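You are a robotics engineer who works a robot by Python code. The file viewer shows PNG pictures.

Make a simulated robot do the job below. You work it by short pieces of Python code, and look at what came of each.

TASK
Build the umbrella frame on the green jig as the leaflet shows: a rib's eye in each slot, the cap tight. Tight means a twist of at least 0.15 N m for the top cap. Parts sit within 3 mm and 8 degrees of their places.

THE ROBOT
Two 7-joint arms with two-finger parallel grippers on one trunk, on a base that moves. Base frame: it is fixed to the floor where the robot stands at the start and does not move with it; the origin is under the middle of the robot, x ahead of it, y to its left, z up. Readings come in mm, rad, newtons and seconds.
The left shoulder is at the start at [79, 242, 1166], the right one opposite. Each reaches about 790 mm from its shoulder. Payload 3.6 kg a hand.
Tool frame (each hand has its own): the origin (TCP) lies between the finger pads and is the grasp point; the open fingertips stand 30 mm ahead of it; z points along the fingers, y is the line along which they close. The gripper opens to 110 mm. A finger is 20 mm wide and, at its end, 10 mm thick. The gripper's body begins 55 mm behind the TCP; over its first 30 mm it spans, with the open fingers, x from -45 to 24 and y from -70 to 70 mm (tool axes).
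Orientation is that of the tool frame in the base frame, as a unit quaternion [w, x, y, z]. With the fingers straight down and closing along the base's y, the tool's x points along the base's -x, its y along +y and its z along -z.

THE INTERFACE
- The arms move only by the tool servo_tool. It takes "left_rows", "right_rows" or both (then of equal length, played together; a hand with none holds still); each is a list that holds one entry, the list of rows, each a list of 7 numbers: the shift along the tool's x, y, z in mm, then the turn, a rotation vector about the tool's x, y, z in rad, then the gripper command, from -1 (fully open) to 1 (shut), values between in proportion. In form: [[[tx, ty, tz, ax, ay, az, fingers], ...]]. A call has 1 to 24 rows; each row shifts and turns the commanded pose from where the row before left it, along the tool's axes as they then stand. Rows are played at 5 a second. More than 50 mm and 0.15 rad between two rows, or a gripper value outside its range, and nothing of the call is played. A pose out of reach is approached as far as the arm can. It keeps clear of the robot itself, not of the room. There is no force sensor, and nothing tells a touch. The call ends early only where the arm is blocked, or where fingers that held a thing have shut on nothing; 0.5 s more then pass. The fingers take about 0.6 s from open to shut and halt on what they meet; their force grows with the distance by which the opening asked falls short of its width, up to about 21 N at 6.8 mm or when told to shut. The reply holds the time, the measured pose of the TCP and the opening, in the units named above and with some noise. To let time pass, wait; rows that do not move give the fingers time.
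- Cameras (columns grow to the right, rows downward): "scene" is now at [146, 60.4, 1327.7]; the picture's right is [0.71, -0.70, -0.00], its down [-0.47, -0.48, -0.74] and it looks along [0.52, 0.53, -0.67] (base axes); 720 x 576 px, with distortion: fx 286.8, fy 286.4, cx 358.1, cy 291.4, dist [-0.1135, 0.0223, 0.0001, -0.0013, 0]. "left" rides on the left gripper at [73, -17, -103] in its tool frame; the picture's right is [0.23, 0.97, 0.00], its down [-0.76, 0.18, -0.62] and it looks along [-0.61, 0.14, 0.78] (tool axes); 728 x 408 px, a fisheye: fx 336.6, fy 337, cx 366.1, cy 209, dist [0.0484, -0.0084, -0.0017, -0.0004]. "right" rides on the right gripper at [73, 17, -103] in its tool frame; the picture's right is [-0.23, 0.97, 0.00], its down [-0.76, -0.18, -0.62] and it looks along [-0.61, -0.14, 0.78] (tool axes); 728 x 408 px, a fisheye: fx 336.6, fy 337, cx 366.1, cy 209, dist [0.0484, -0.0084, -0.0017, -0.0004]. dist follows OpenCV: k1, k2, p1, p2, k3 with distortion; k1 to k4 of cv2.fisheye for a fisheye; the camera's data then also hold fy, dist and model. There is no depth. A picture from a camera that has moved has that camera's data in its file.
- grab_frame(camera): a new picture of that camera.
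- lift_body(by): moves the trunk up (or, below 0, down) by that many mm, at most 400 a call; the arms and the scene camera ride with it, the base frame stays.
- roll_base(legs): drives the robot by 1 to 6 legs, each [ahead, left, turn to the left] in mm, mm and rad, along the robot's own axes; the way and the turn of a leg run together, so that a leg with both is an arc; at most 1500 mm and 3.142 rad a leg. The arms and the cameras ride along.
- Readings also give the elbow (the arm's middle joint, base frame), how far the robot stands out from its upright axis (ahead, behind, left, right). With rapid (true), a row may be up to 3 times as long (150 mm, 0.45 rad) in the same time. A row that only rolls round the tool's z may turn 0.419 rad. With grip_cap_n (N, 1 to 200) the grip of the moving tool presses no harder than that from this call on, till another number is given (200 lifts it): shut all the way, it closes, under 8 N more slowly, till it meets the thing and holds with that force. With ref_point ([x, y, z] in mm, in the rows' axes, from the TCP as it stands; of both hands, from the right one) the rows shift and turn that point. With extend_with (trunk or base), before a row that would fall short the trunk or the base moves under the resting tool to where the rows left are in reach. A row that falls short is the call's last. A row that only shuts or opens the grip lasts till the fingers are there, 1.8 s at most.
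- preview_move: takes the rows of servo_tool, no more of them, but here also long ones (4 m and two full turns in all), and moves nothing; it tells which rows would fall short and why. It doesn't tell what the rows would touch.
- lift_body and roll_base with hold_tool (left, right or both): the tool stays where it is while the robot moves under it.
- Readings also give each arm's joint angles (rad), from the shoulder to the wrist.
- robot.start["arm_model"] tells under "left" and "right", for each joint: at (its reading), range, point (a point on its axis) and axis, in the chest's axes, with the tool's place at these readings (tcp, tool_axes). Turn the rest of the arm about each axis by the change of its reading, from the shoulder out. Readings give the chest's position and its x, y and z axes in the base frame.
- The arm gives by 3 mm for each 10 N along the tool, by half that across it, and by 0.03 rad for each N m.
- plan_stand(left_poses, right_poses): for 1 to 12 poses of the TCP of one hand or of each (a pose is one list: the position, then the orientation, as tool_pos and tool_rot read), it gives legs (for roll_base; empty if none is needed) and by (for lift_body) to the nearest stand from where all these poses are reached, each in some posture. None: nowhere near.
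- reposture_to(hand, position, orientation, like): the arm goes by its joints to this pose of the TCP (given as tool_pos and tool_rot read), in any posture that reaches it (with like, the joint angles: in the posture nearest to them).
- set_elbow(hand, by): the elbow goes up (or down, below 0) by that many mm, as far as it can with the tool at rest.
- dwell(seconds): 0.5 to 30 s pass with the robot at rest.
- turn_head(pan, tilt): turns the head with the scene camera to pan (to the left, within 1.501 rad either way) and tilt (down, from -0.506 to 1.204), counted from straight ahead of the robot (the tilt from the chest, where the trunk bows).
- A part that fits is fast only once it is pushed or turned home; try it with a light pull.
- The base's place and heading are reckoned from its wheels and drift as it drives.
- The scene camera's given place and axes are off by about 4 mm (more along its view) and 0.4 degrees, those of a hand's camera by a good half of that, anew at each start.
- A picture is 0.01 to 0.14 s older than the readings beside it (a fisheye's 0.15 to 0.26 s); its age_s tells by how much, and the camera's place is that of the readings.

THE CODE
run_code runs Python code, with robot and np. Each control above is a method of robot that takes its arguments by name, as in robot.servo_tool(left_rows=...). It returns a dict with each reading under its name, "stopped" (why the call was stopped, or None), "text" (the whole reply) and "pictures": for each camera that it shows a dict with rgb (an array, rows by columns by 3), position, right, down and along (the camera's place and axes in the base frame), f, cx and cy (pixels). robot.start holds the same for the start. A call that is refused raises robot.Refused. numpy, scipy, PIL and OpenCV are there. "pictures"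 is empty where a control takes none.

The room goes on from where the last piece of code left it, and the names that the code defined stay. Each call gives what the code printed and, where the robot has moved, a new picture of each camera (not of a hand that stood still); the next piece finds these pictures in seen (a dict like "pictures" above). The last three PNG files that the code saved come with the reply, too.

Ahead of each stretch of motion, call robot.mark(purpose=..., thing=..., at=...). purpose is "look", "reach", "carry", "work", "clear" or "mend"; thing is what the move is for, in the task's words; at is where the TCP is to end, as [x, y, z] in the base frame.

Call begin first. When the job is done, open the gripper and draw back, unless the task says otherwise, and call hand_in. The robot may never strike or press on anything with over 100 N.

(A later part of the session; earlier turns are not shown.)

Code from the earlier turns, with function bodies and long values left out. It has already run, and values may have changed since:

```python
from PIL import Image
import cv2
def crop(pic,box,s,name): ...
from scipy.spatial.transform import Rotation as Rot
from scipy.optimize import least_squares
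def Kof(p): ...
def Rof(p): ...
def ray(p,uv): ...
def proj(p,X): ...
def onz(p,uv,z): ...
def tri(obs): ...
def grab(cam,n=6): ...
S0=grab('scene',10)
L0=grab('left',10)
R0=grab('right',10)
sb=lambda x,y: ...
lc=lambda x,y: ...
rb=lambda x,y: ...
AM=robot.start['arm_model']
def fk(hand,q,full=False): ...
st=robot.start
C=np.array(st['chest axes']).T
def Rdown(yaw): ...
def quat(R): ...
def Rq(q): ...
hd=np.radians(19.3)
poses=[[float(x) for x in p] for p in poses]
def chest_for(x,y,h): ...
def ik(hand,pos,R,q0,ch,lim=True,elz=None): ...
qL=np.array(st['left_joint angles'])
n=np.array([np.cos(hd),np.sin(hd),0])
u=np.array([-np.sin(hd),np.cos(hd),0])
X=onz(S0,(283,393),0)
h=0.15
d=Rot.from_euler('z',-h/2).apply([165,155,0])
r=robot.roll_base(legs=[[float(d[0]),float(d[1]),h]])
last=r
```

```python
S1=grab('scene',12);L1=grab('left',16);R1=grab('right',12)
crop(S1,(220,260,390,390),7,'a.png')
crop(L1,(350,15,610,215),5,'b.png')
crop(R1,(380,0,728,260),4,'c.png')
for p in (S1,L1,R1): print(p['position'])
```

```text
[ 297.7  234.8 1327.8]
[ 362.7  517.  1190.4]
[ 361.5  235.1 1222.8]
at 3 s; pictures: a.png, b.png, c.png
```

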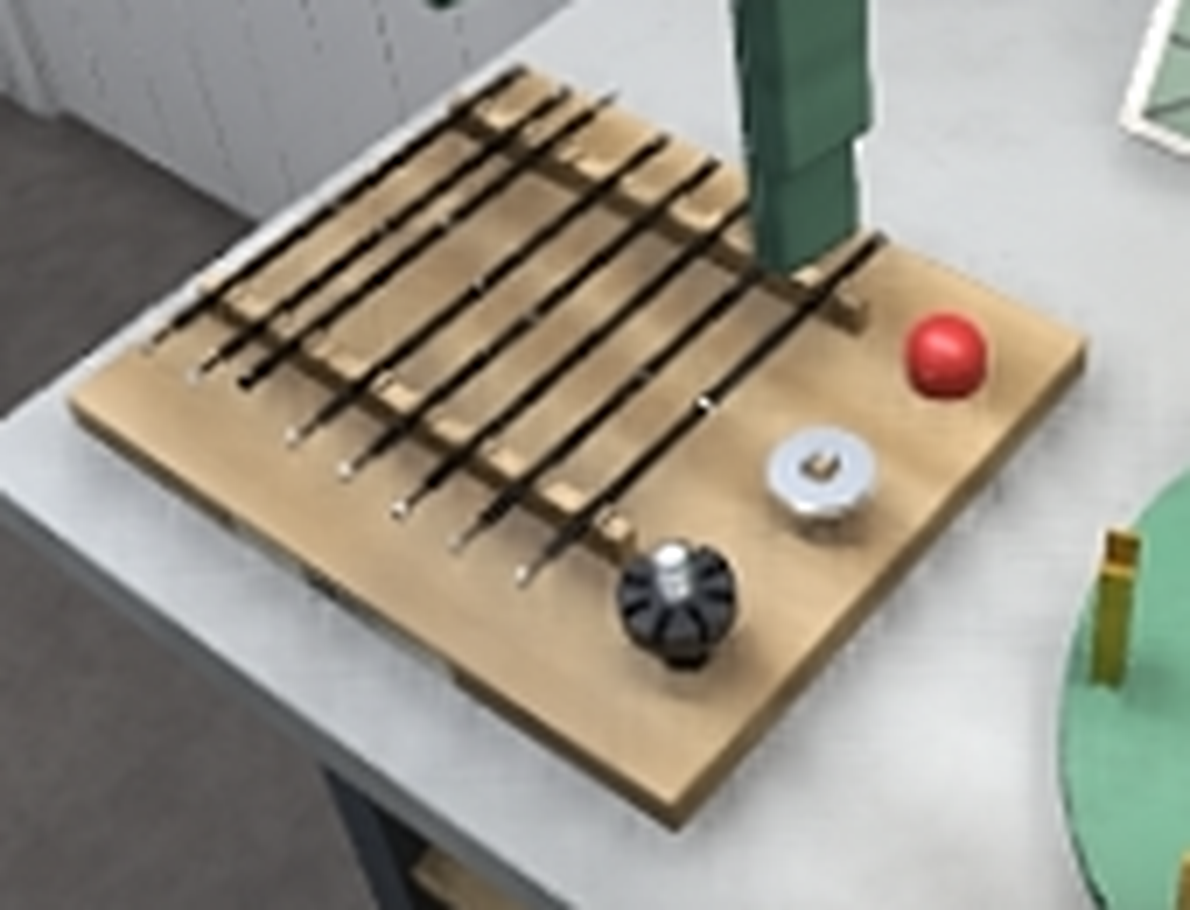

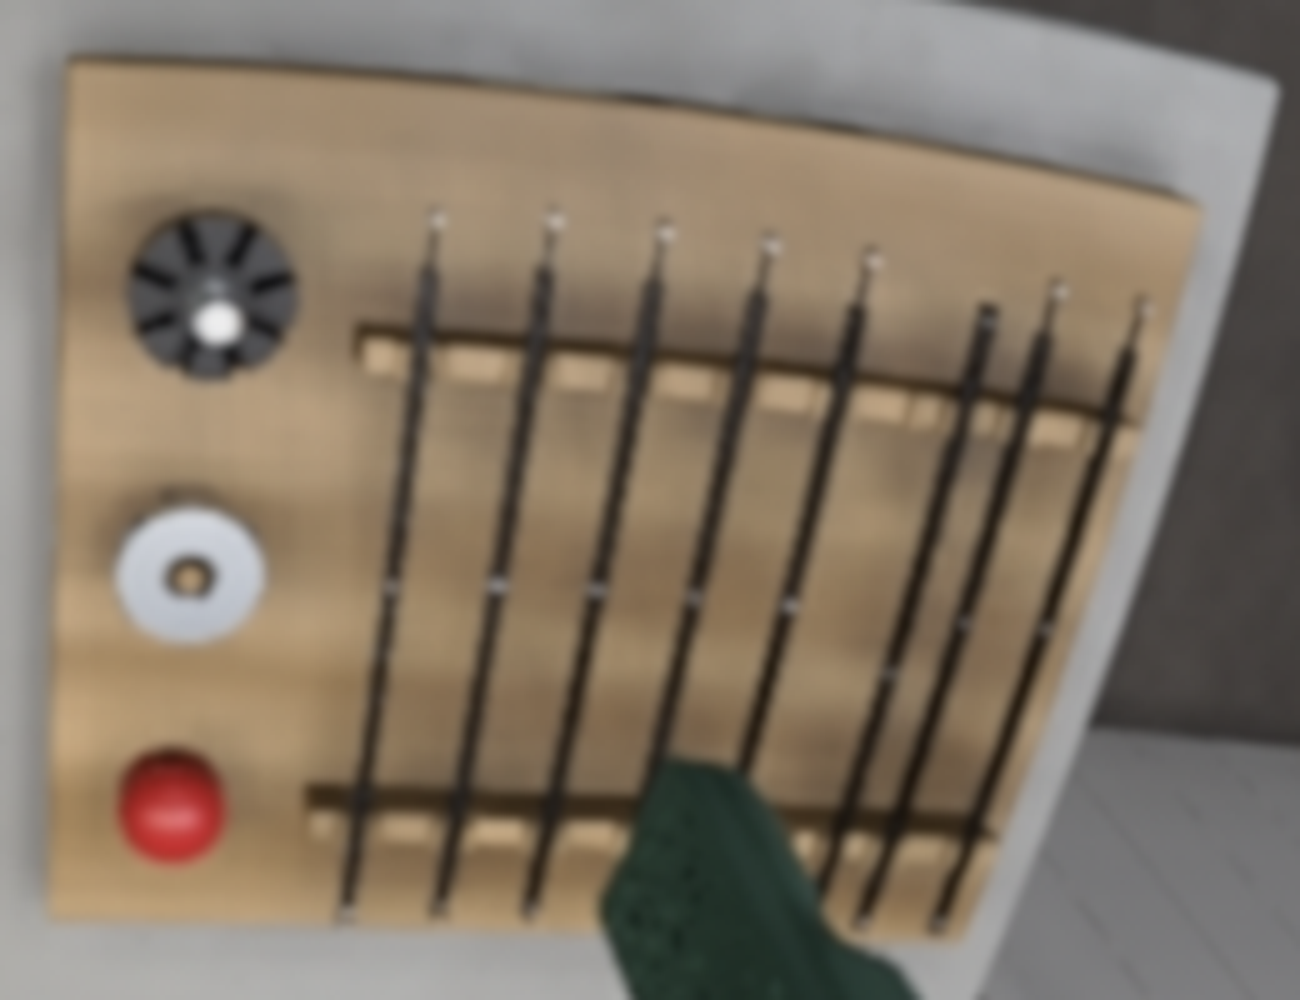

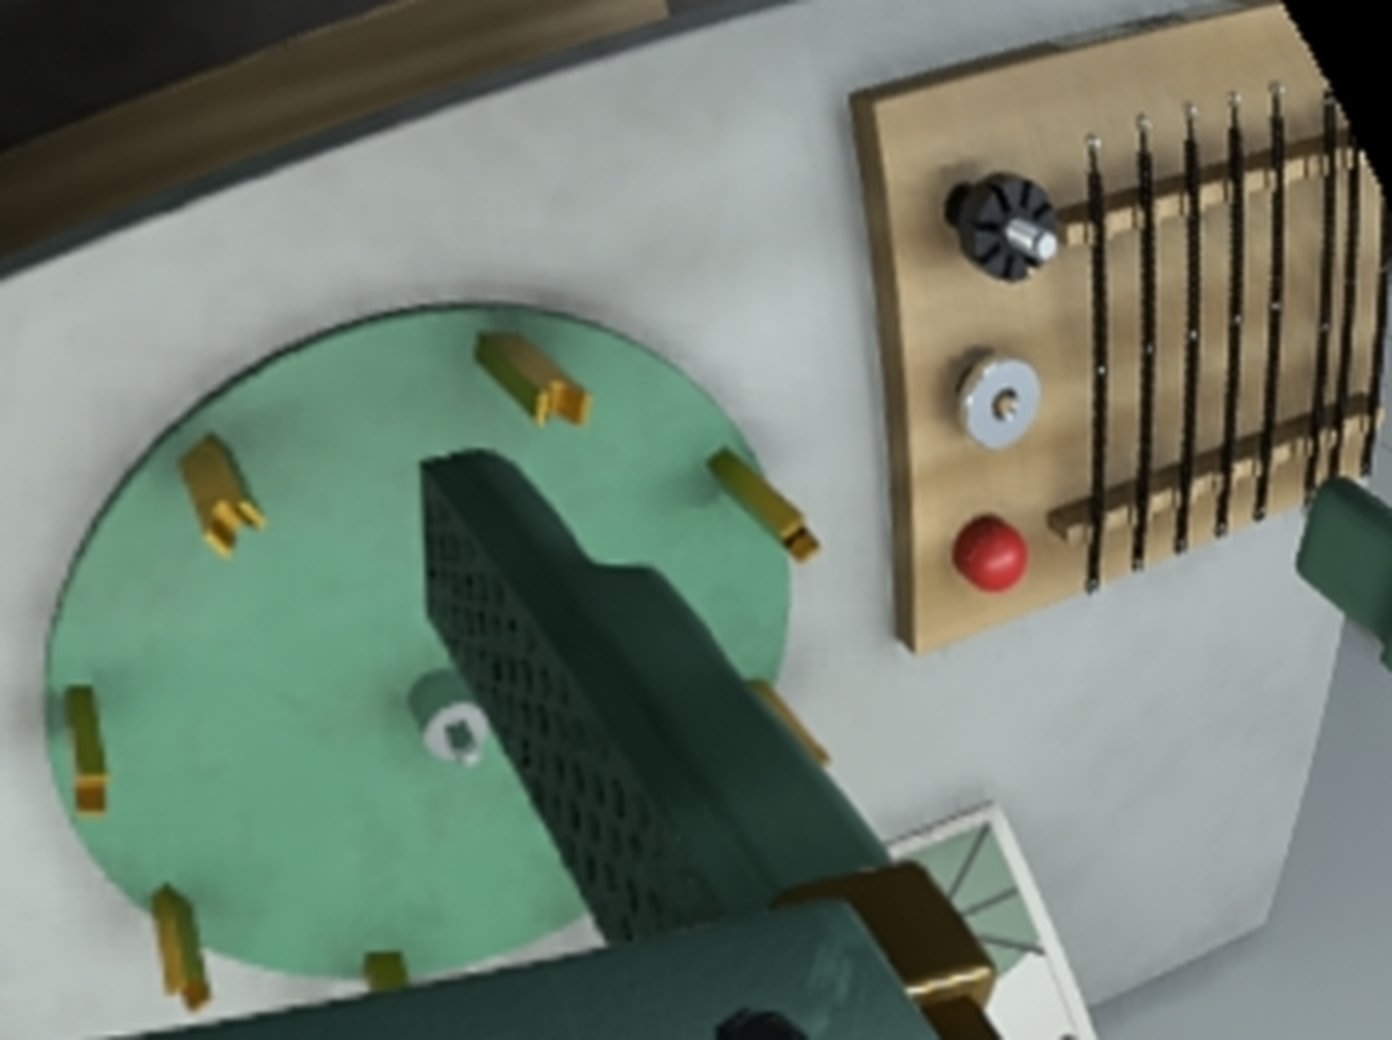

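```python
s1=lambda x,y:(220+x/7-.5,260+y/7-.5)
l1=lambda x,y:(350+x/5-.5,15+y/5-.5)
r1=lambda x,y:(380+x/4-.5,0+y/4-.5)
OB={}
def add(name,*obs): OB.setdefault(name,[]).extend(obs)
add('stud',(S1,s1(672,556)),(L1,l1(217,324)),(R1,r1(1044,246)))
add('washer',(S1,s1(821,470)),(L1,l1(190,577)),(R1,r1(1002,403)))
add('capc',(S1,s1(947,354)),(L1,l1(172,810)),(R1,r1(992,555)))
add('bc1',(S1,s1(677,810)),(L1,l1(74,68)),(R1,r1(874,103)))
add('bc2',(S1,s1(1088,342)),(L1,l1(50,920)),(R1,r1(917,652)))
add('bc3',(S1,s1(68,400)),(L1,l1(1203,207)))
for i,(a,b,c) in enumerate([((524,577),(438,221),(1093,144)),((457,541),(556,222),(1143,123)),((399,507),(666,233),(1191,111)),((345,468),(771,245),(1234,100)),((294,435),(873,261),(1276,90))]):
    add('eye%d'%(i+1),(S1,s1(*a)),(L1,l1(*b)),(R1,r1(*c)))
add('eye7',(S1,s1(194,374)),(L1,l1(1060,292)));add('eye8',(S1,s1(147,348)),(L1,l1(1144,309)))
add('tip6',(S1,s1(246,381)),(L1,l1(988,316)))
add('riv1',(S1,s1(705,403)),(L1,l1(391,587)),(R1,r1(1101,370)))
add('riv2',(S1,s1(645,372)),(L1,l1(498,585)),(R1,r1(1149,349)))
add('riv4',(S1,s1(533,316)),(L1,l1(695,597)),(R1,r1(1237,320)))
add('riv5',(S1,s1(479,286)),(L1,l1(791,605)),(R1,r1(1276,306)))
add('tip1',(S1,s1(879,240)),(L1,l1(348,912)),(R1,r1(1092,585)))
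for k,v in OB.items():
    X,e=tri(v); print(k,X,'n,u',round(X@n,1),round(X@u,1),e)
crop(L1,(90,30,340,260),5,'a.png')
crop(R1,(470,155,520,205),16,'b.png')
crop(R1,(605,30,665,155),10,'c.png')
```

```text
stud [441.62 577.81 863.81] n,u 607.8 399.4 [array([0.4, 1.7]), array([ 1.1, -1.5]), array([2. , 2.8])]
washer [506.69 601.63 835.53] n,u 677.1 400.3 [array([0.2, 1.5]), array([ 0.8, -1. ]), array([1.6, 2.4])]
capc [572.2  625.34 828.56] n,u 746.7 401.1 [array([-0.2,  1.6]), array([ 0.5, -0.3]), array([1.3, 2.3])]
bc1 [411.53 535.26 813.05] n,u 565.3 369.2 [array([-0. ,  1.2]), array([ 0.8, -2. ]), array([1.3, 2.9])]
bc2 [623.23 611.3  817.32] n,u 790.3 371.0 [array([-0.2,  1. ]), array([ 0.4, -1. ]), array([0.8, 2.3])]
bc3 [318.79 778.79 836.42] n,u 558.3 629.7 [array([0.8, 0.1]), array([ 1.4, -0.7])]
eye1 [408.67 616.01 838.18] n,u 589.3 446.3 [array([0.4, 1.8]), array([ 1.2, -1.3]), array([2. , 2.7])]
eye2 [397.71 639.01 839.05] n,u 586.6 471.6 [array([0.5, 2.1]), array([ 1.5, -1.4]), array([2.3, 3. ])]
eye3 [388.9  661.87 839.71] n,u 585.8 496.1 [array([0.6, 1.9]), array([ 1.6, -1.4]), array([2. , 2.7])]
eye4 [380.62 684.29 841.05] n,u 585.4 520.0 [array([0.6, 2.4]), array([ 1.6, -0.9]), array([2.5, 2.9])]
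eye5 [372.43 707.85 840.76] n,u 585.5 545.0 [array([0.4, 2.4]), array([ 1.6, -0.8]), array([2.3, 2.9])]
eye7 [356.1  741.02 859.06] n,u 581.0 581.7 [array([ 0.7, -0. ]), array([ 1.2, -0.8])]
eye8 [347.98 765.37 855.64] n,u 581.4 607.3 [array([0.9, 0. ]), array([ 1.5, -0.9])]
tip6 [369.24 728.82 858.31] n,u 589.4 565.8 [array([ 0.7, -0.1]), array([ 1.1, -0.9])]
riv1 [489.51 644.72 839.41] n,u 675.1 446.7 [array([0.2, 1.7]), array([ 0.9, -1. ]), array([1.8, 2.6])]
riv2 [479.2  667.4  840.27] n,u 672.9 471.5 [array([-0.,  2.]), array([ 0.8, -0.6]), array([1.8, 2.9])]
riv4 [461.52 712.61 841.44] n,u 671.1 520.0 [array([0.2, 1.7]), array([ 1. , -0.7]), array([1.6, 2.4])]
riv5 [453.3  737.31 840.25] n,u 671.5 546.1 [array([0.4, 1.9]), array([ 1.3, -0.6]), array([1.8, 2.4])]
tip1 [580.1  678.85 837.05] n,u 771.9 449.0 [array([-0.3,  1.7]), array([0.3, 0.3]), array([1.2, 2.1])]
at 3 s; pictures: a.png, b.png, c.png
```

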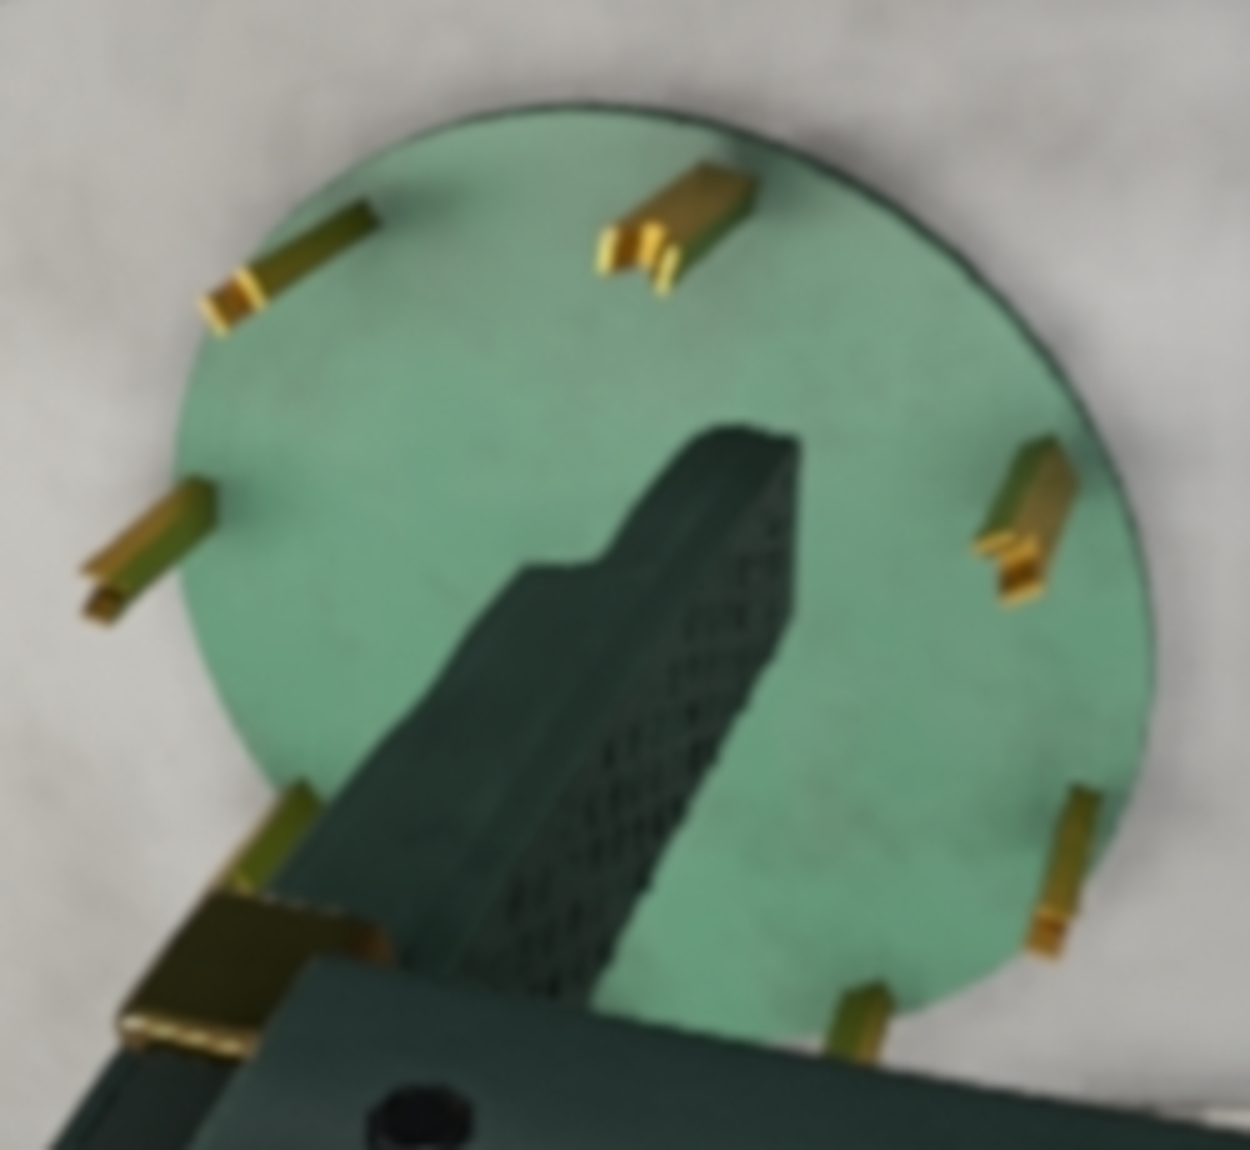

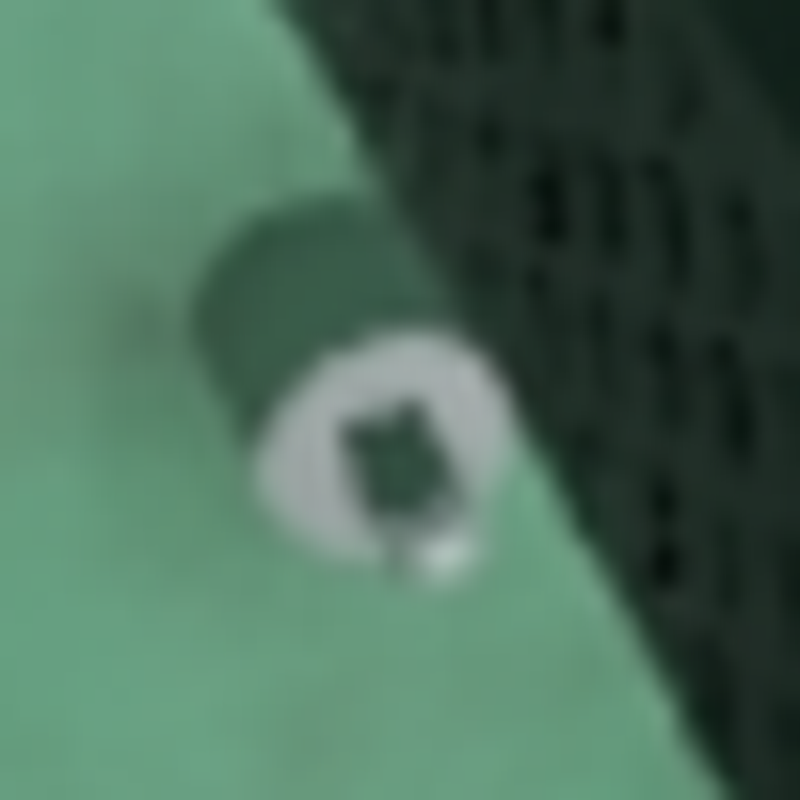

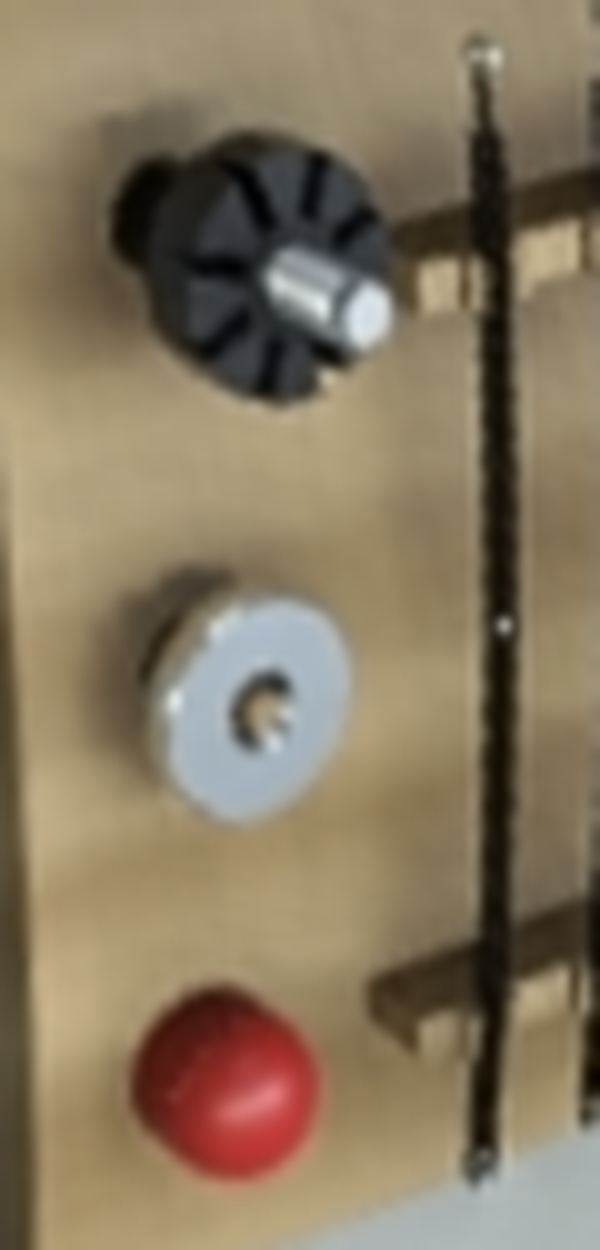

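```python
for i in range(4):
    p=robot.grab_frame(camera='left')['pictures']['left']; print(p['position'],p['along']*1000,p['age_s'])
for rr,nm in ((st,'start'),(last,'after')):
  Cc=np.array(rr['chest axes']).T;c=np.array(rr['chest position'])
  for hnd,p in (('left',L0 if nm=='start' else L1),('right',R0 if nm=='start' else R1)):
    R=Rq(rr[hnd+'_tool_rot']);t=np.array(rr[hnd+'_tool_pos'])
    pf,Rf=fk(hnd,rr[hnd+'_joint angles'])
    print(nm,hnd,R.T@(p['position']-t),'fk-t',Cc@pf+c-t,(R.T@Rof(p)).T.ravel()*1000)
print(last.keys(), last['pictures'].keys())
for k in seen: print(k,seen[k]['position'])
r=robot.preview_move(left_rows=[[[0,0,10,0,0,0,-1]]]);print(r)
```

```text
[ 362.7  517.  1190.4] [ 579.1  230.  -782. ] 0.215
[ 362.7  517.  1190.4] [ 579.1  230.  -782. ] 0.215
[ 362.7  517.  1190.4] [ 579.1  230.  -782. ] 0.215
[ 362.7  517.  1190.4] [ 579.1  230.  -782. ] 0.215
start left [  71.74  -17.55 -102.99] fk-t [ 0.29 -1.65 -0.12] [ 226.96  973.9     2.84 -759.92  178.91 -624.91 -609.11  139.67  780.69]
start right [  71.37   16.54 -101.96] fk-t [ 0.63 -0.86 -0.21] [-228.67  973.5     0.33 -761.25 -178.6  -623.37 -606.8  -142.8   781.92]
after left [  71.6   -18.09 -101.15] fk-t [-0.36  0.22 -0.29] [ 226.06  974.11   -1.79 -761.73  175.63 -623.64 -607.18  142.34  781.71]
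after right [  74.72   17.61 -100.45] fk-t [-1.13  1.23  0.28] [-228.14  973.63   -0.1  -761.24 -178.44 -623.44 -607.02 -142.15  781.87]
dict_keys(['stopped', 'text', 'time_s', 'left_tool_pos', 'left_tool_rot', 'left_finger_gap', 'left_joint angles', 'left_elbow', 'right_tool_pos', 'right_tool_rot', 'right_finger_gap', 'right_joint angles', 'right_elbow', 'trunk travel left (down, up)', 'robot x, y, heading', 'stands out', 'chest position', 'chest axes', 'head pan, tilt', 'pictures']) dict_keys([])
scene [ 297.7  234.8 1327.8]
right [ 361.5  235.1 1222.8]
left [ 362.7  517.  1190.4]
{'stopped': None, 'text': 'every row is in reach', 'every row is in reach': '', 'pictures': {}}
at 3 s; pictures: scene
```

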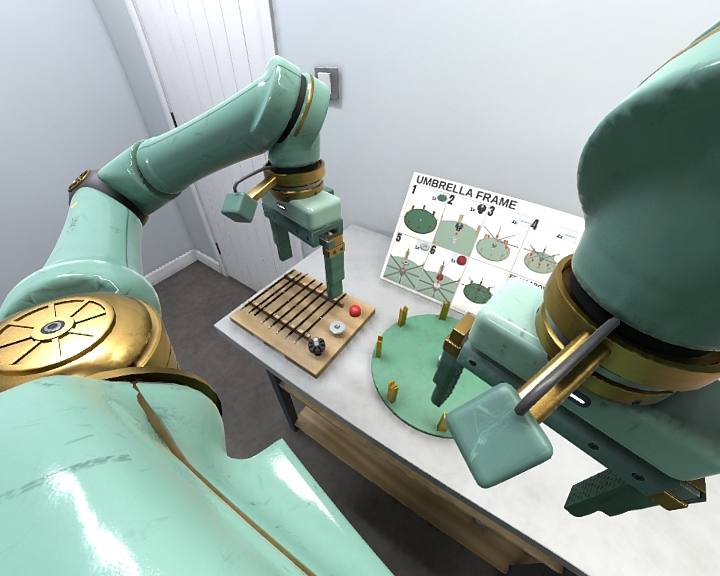

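```python
print('spigot',onz(R1,r1(468,757),850),onz(R1,r1(456,731),834))
cmd={}
def fkw(rr,hnd):
    Cc=np.array(rr['chest axes']).T;c=np.array(rr['chest position']);pf,Rf=fk(hnd,rr[hnd+'_joint angles']);return Cc@pf+c,Cc@Rf
for hnd in ('left','right'):
    cmd[hnd]=dict(p=(np.array(last[hnd+'_tool_pos'])+fkw(last,hnd)[0])/2,yaw=0.15,g=-1.0)
LOG=[]
def G(mm): return float(np.clip(1-2*mm/110,-1,1))
def ease(t): return t*t*(3-2*t)
def torows(hnd,path):
    # path: list of (pos,yaw,g); fingers stay straight down
    p=cmd[hnd]['p'];y=cmd[hnd]['yaw'];rows=[]
    for (q,w,g) in path:
        d=Rdown(y).T@(np.array(q)-p); rows.append([float(d[0]),float(d[1]),float(d[2]),0.,0.,float(-(w-y)),float(g)]);p=np.array(q);y=w
    return rows
def line(hnd,q,yaw=None,g=None,N=None,v=30,frm=None):
    c=cmd[hnd] if frm is None else dict(p=np.array(frm[0]),yaw=frm[1],g=frm[2])
    q=np.array(q,float);yaw=c['yaw'] if yaw is None else yaw;g=c['g'] if g is None else g
    if N is None: N=int(max(2,np.ceil(np.linalg.norm(q-c['p'])/v),np.ceil(abs(yaw-c['yaw'])/0.095)))
    return [(c['p']+(q-c['p'])*ease((i+1)/N),c['yaw']+(yaw-c['yaw'])*ease((i+1)/N),g) for i in range(N)]
def play(left=None,right=None,quiet=False,**kw):
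    global last
    P={k:v for k,v in (('left',left),('right',right)) if v is not None}
    N=len(next(iter(P.values())))
    for s in range(0,N,24):
        a={k+'_rows':[torows(k,v[s:s+24])] for k,v in P.items()}
        r=robot.servo_tool(**a,**kw); last=r
        for k,v in P.items():
            e=v[s:s+24][-1]; cmd[k]=dict(p=np.array(e[0],float),yaw=e[1],g=e[2])
        LOG.append(({k:dict(v) for k,v in cmd.items()},{k:v for k,v in r.items() if k!='pictures'}))
        if r['stopped']: print('STOPPED',r['text']); break
    if not quiet:
        for k in P: rep(k)
    return r
def rep(k):
    r=last;c=cmd[k];pf,Rf=fkw(r,k)
    print(k,'cmd',c['p'],'yaw %.1f'%np.degrees(c['yaw']),'meas-cmd',np.array(r[k+'_tool_pos'])-c['p'],'fk-cmd',pf-c['p'],'rot mrad',1000*Rot.from_matrix(Rq(r[k+'_tool_rot'])@Rdown(c['yaw']).T).as_rotvec(),1000*Rot.from_matrix(Rf@Rdown(c['yaw']).T).as_rotvec(),'gap',r[k+'_finger_gap'],'q',r[k+'_joint angles'],'elb',r[k+'_elbow'],'chest',r['chest position'],'t',r['time_s'])
def prev(hnd,path):
    rows=torows(hnd,path[::-1][::int(np.ceil(len(path)/24))][::-1]); return robot.preview_move(**{hnd+'_rows':[rows]})['text']
pl=line('left',[443,578,945],hd,G(70),N=8);pr=line('right',[590,125,970],0.08,G(20),N=8)
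print(prev('left',pl));print(prev('right',pr))
```

```text
spigot [635.3  396.91 850.  ] [635.11 397.37 834.  ]
every row is in reach
every row is in reach
at 3 s; pictures: scene
```

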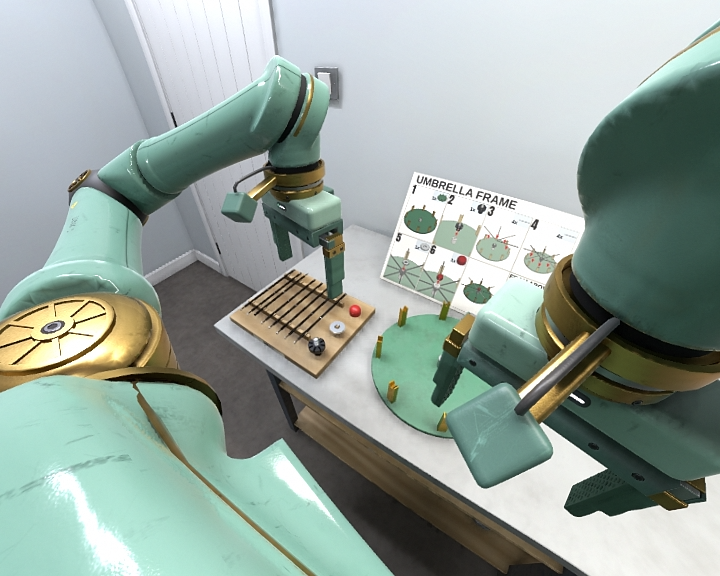

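```python
robot.mark(purpose='reach',thing='slotted hub on the parts board',at=[443,578,935])
pl=line('left',[443,578,935],hd,G(56),N=9);pr=line('right',[588,125,970],0.08,G(20),N=9)
play(pl,pr)
S2=grab('scene',12);L2=grab('left',16);R2=grab('right',12)
def tag(p,hnd):
    p['hand']=hnd;p['rr']={k:v for k,v in last.items() if k!='pictures'};p['cmd']=dict(cmd[hnd]) if hnd in cmd else None;return p
tag(L2,'left');tag(R2,'right');tag(S2,'scene')
crop(L2,(250,20,600,290),4,'a.png')
crop(R2,(450,0,728,300),4,'b.png')
crop(S2,(350,290,540,450),6,'c.png')
```

```text
left cmd [443. 578. 935.] yaw 19.3 meas-cmd [0.9 0.1 1.1] fk-cmd [ 1.36 -0.06  1.34] rot mrad [-2.31  1.64 -1.29] [-1.16  1.63 -0.8 ] gap 55.9 q [1.129, 1.548, -1.107, 2.302, 2.019, -1.777, 1.496] elb [194.9, 719.0, 1157.0] chest [221.2, 163.3, 1168.6] t 5.6
right cmd [588. 125. 970.] yaw 4.6 meas-cmd [-1.5  0.6 -2.4] fk-cmd [-1.83  0.75 -1.38] rot mrad [-2.08  1.92 -1.96] [-1.78  2.48 -2.23] gap 20.2 q [1.845, 0.524, -1.716, 2.019, -2.059, 1.745, -2.124] elb [576.8, -162.8, 1191.4] chest [221.2, 163.3, 1168.6] t 5.6
at 6 s; pictures: scene, right, left, a.png, b.png, c.png
```

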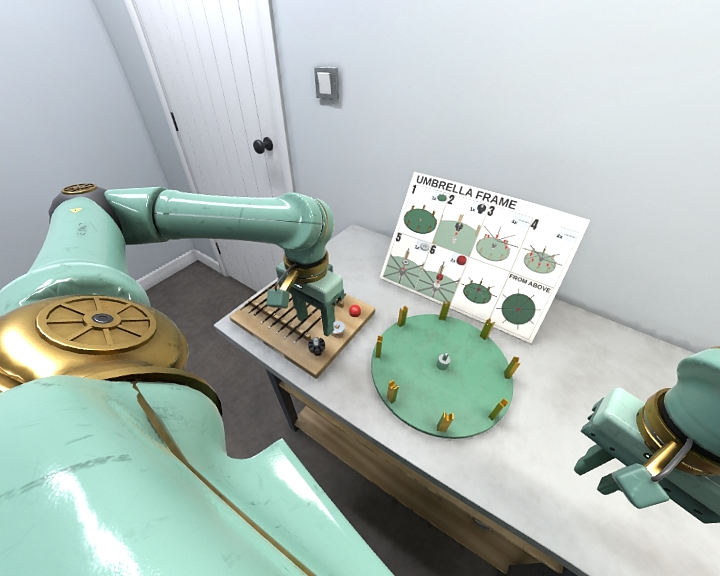

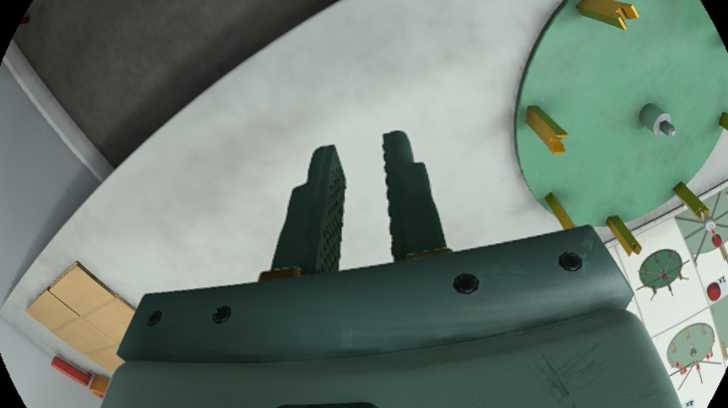

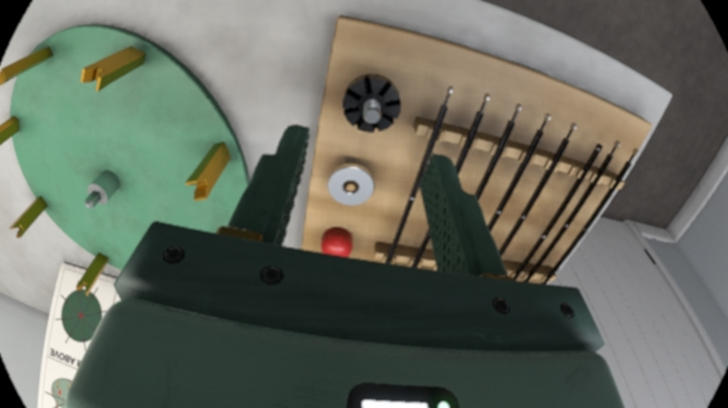

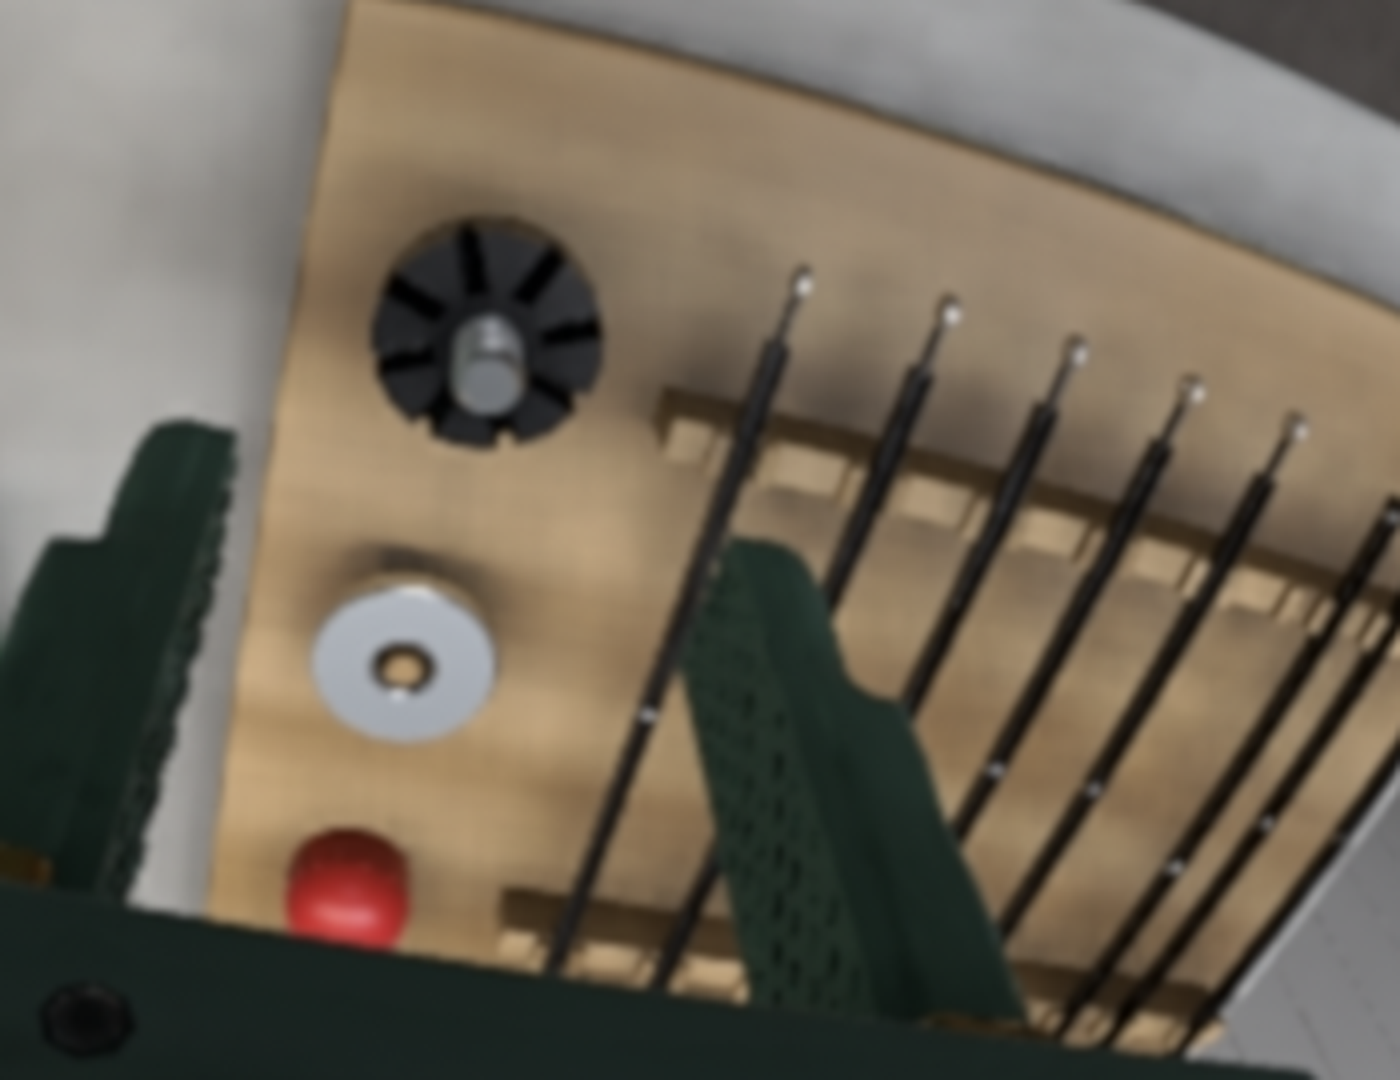

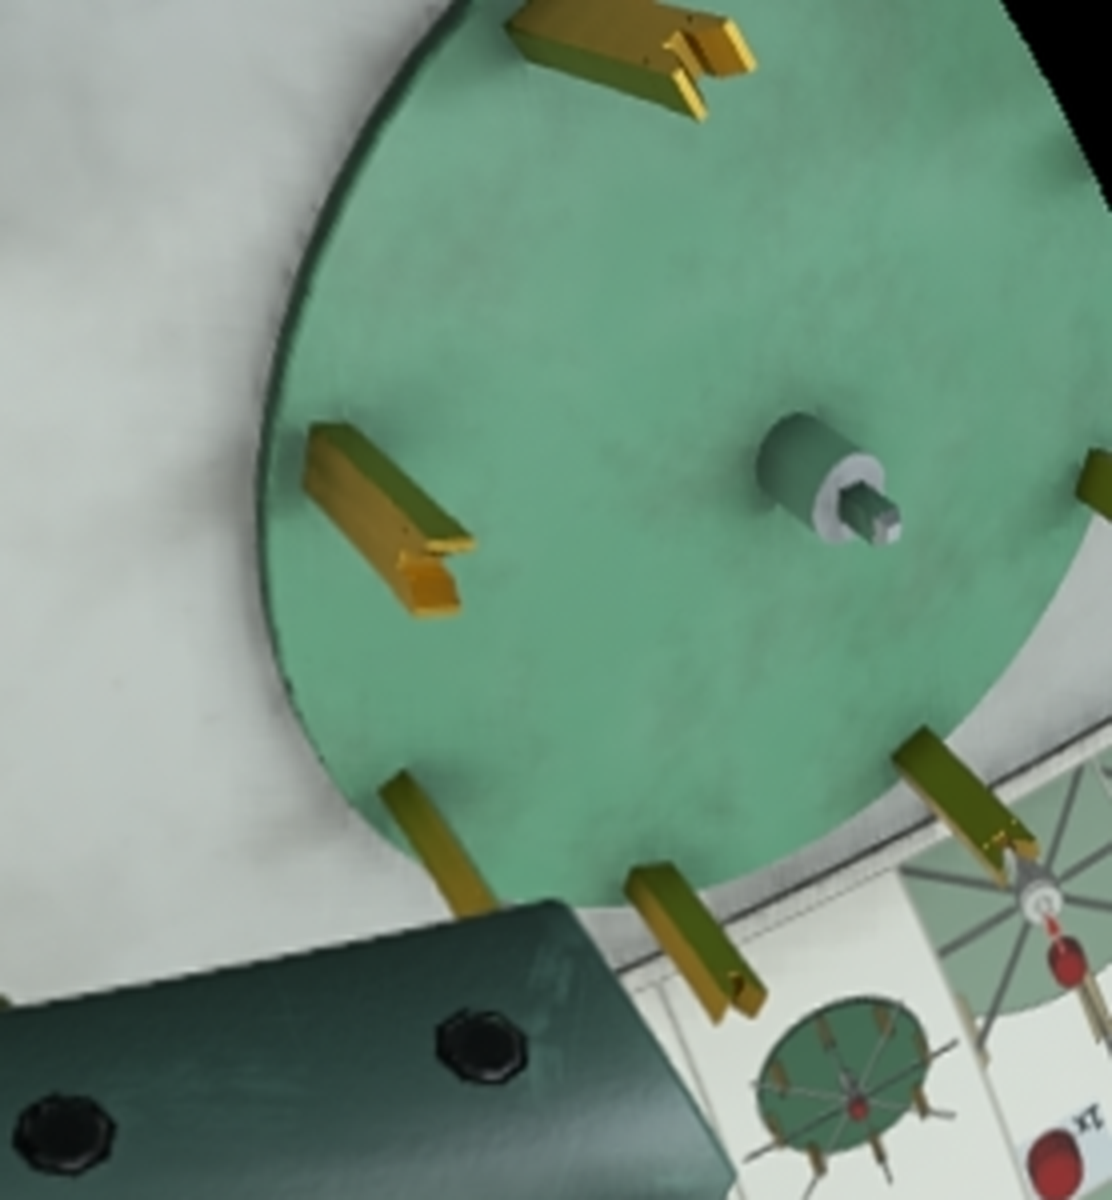

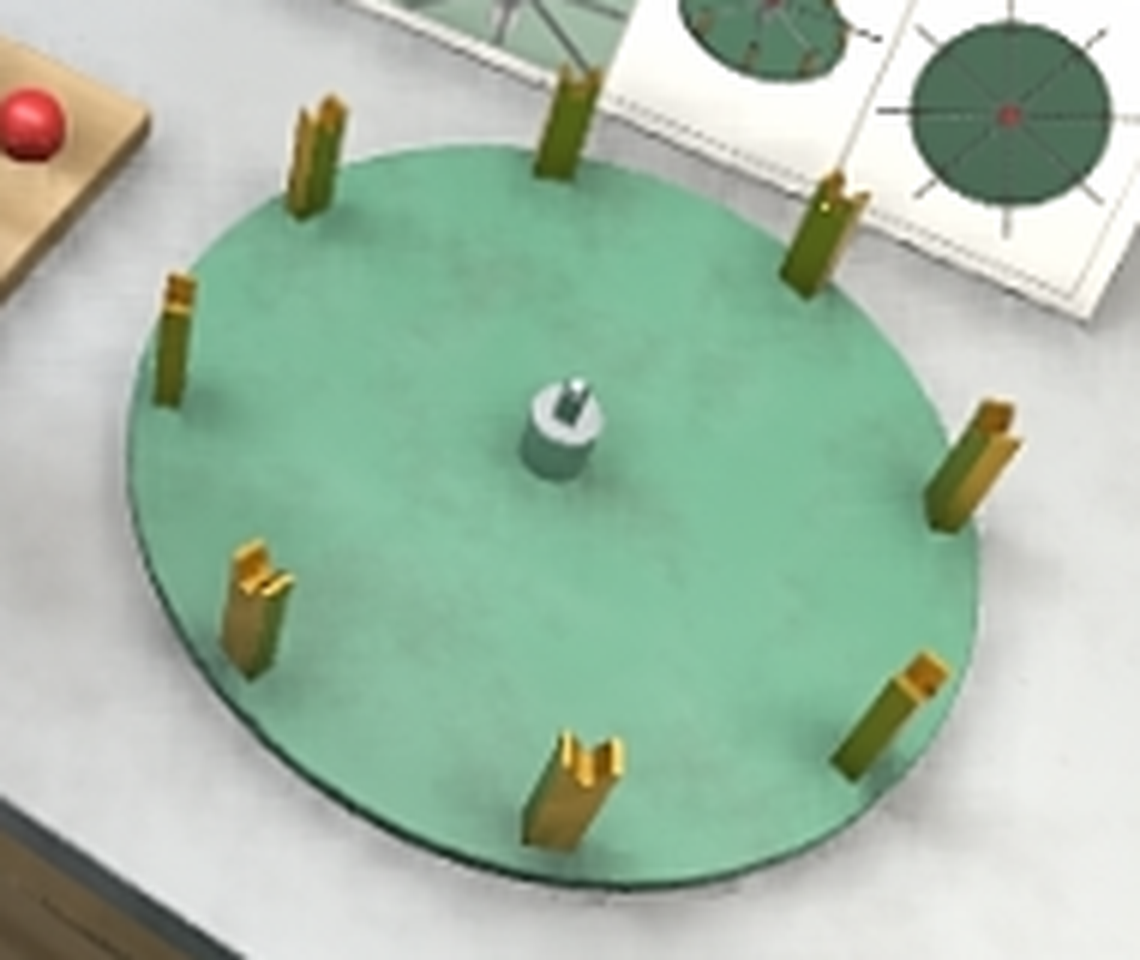

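```python
from scipy import ndimage as ndi
def sharp(p,sig=1.0,it=25):
    rgb=p['rgb'] if isinstance(p,dict) else p
    o=np.asarray(rgb,np.float32)+5; x=o.copy()
    B=lambda a:cv2.GaussianBlur(a,(0,0),sig)
    for i in range(it): x*=B(o/B(x))
    return np.clip(x-5,0,255)
def zoom(img,c,w,s,gam=1.0,h=None):
    img=img['rgb'] if isinstance(img,dict) else img
    h=h or w
    x0,y0=int(round(c[0]-w/2)),int(round(c[1]-h/2))
    M=np.array([[1/s,0,x0+0.5/s-0.5],[0,1/s,y0+0.5/s-0.5]])
    z=cv2.warpAffine(np.asarray(img,np.float32),M,(int(w*s),int(h*s)),flags=cv2.INTER_CUBIC|cv2.WARP_INVERSE_MAP)
    z=255*(np.clip(z,0,255)/255)**gam
    return np.ascontiguousarray(z.astype(np.uint8)),(x0,y0,s)
def save(name,*ims):
    H=max(i.shape[0] for i in ims)
    Image.fromarray(np.hstack([np.pad(i,((0,H-i.shape[0]),(0,0),(0,0))) for i in ims])).save(name)
L2=tag(grab('left',40),'left')
L2['sh']=sharp(L2);L1['sh']=sharp(L1)
save('a.png',zoom(L2['sh'],(420,115),170,8,0.6,100)[0])
save('b.png',zoom(L2['sh'],(102,190),50,12,0.8)[0],zoom(R2,(658,121),50,12,0.8)[0])
save('c.png',zoom(L2['sh'],(560,200),190,7,0.7)[0])
```

```text
at 6 s; pictures: a.png, b.png, c.png
```

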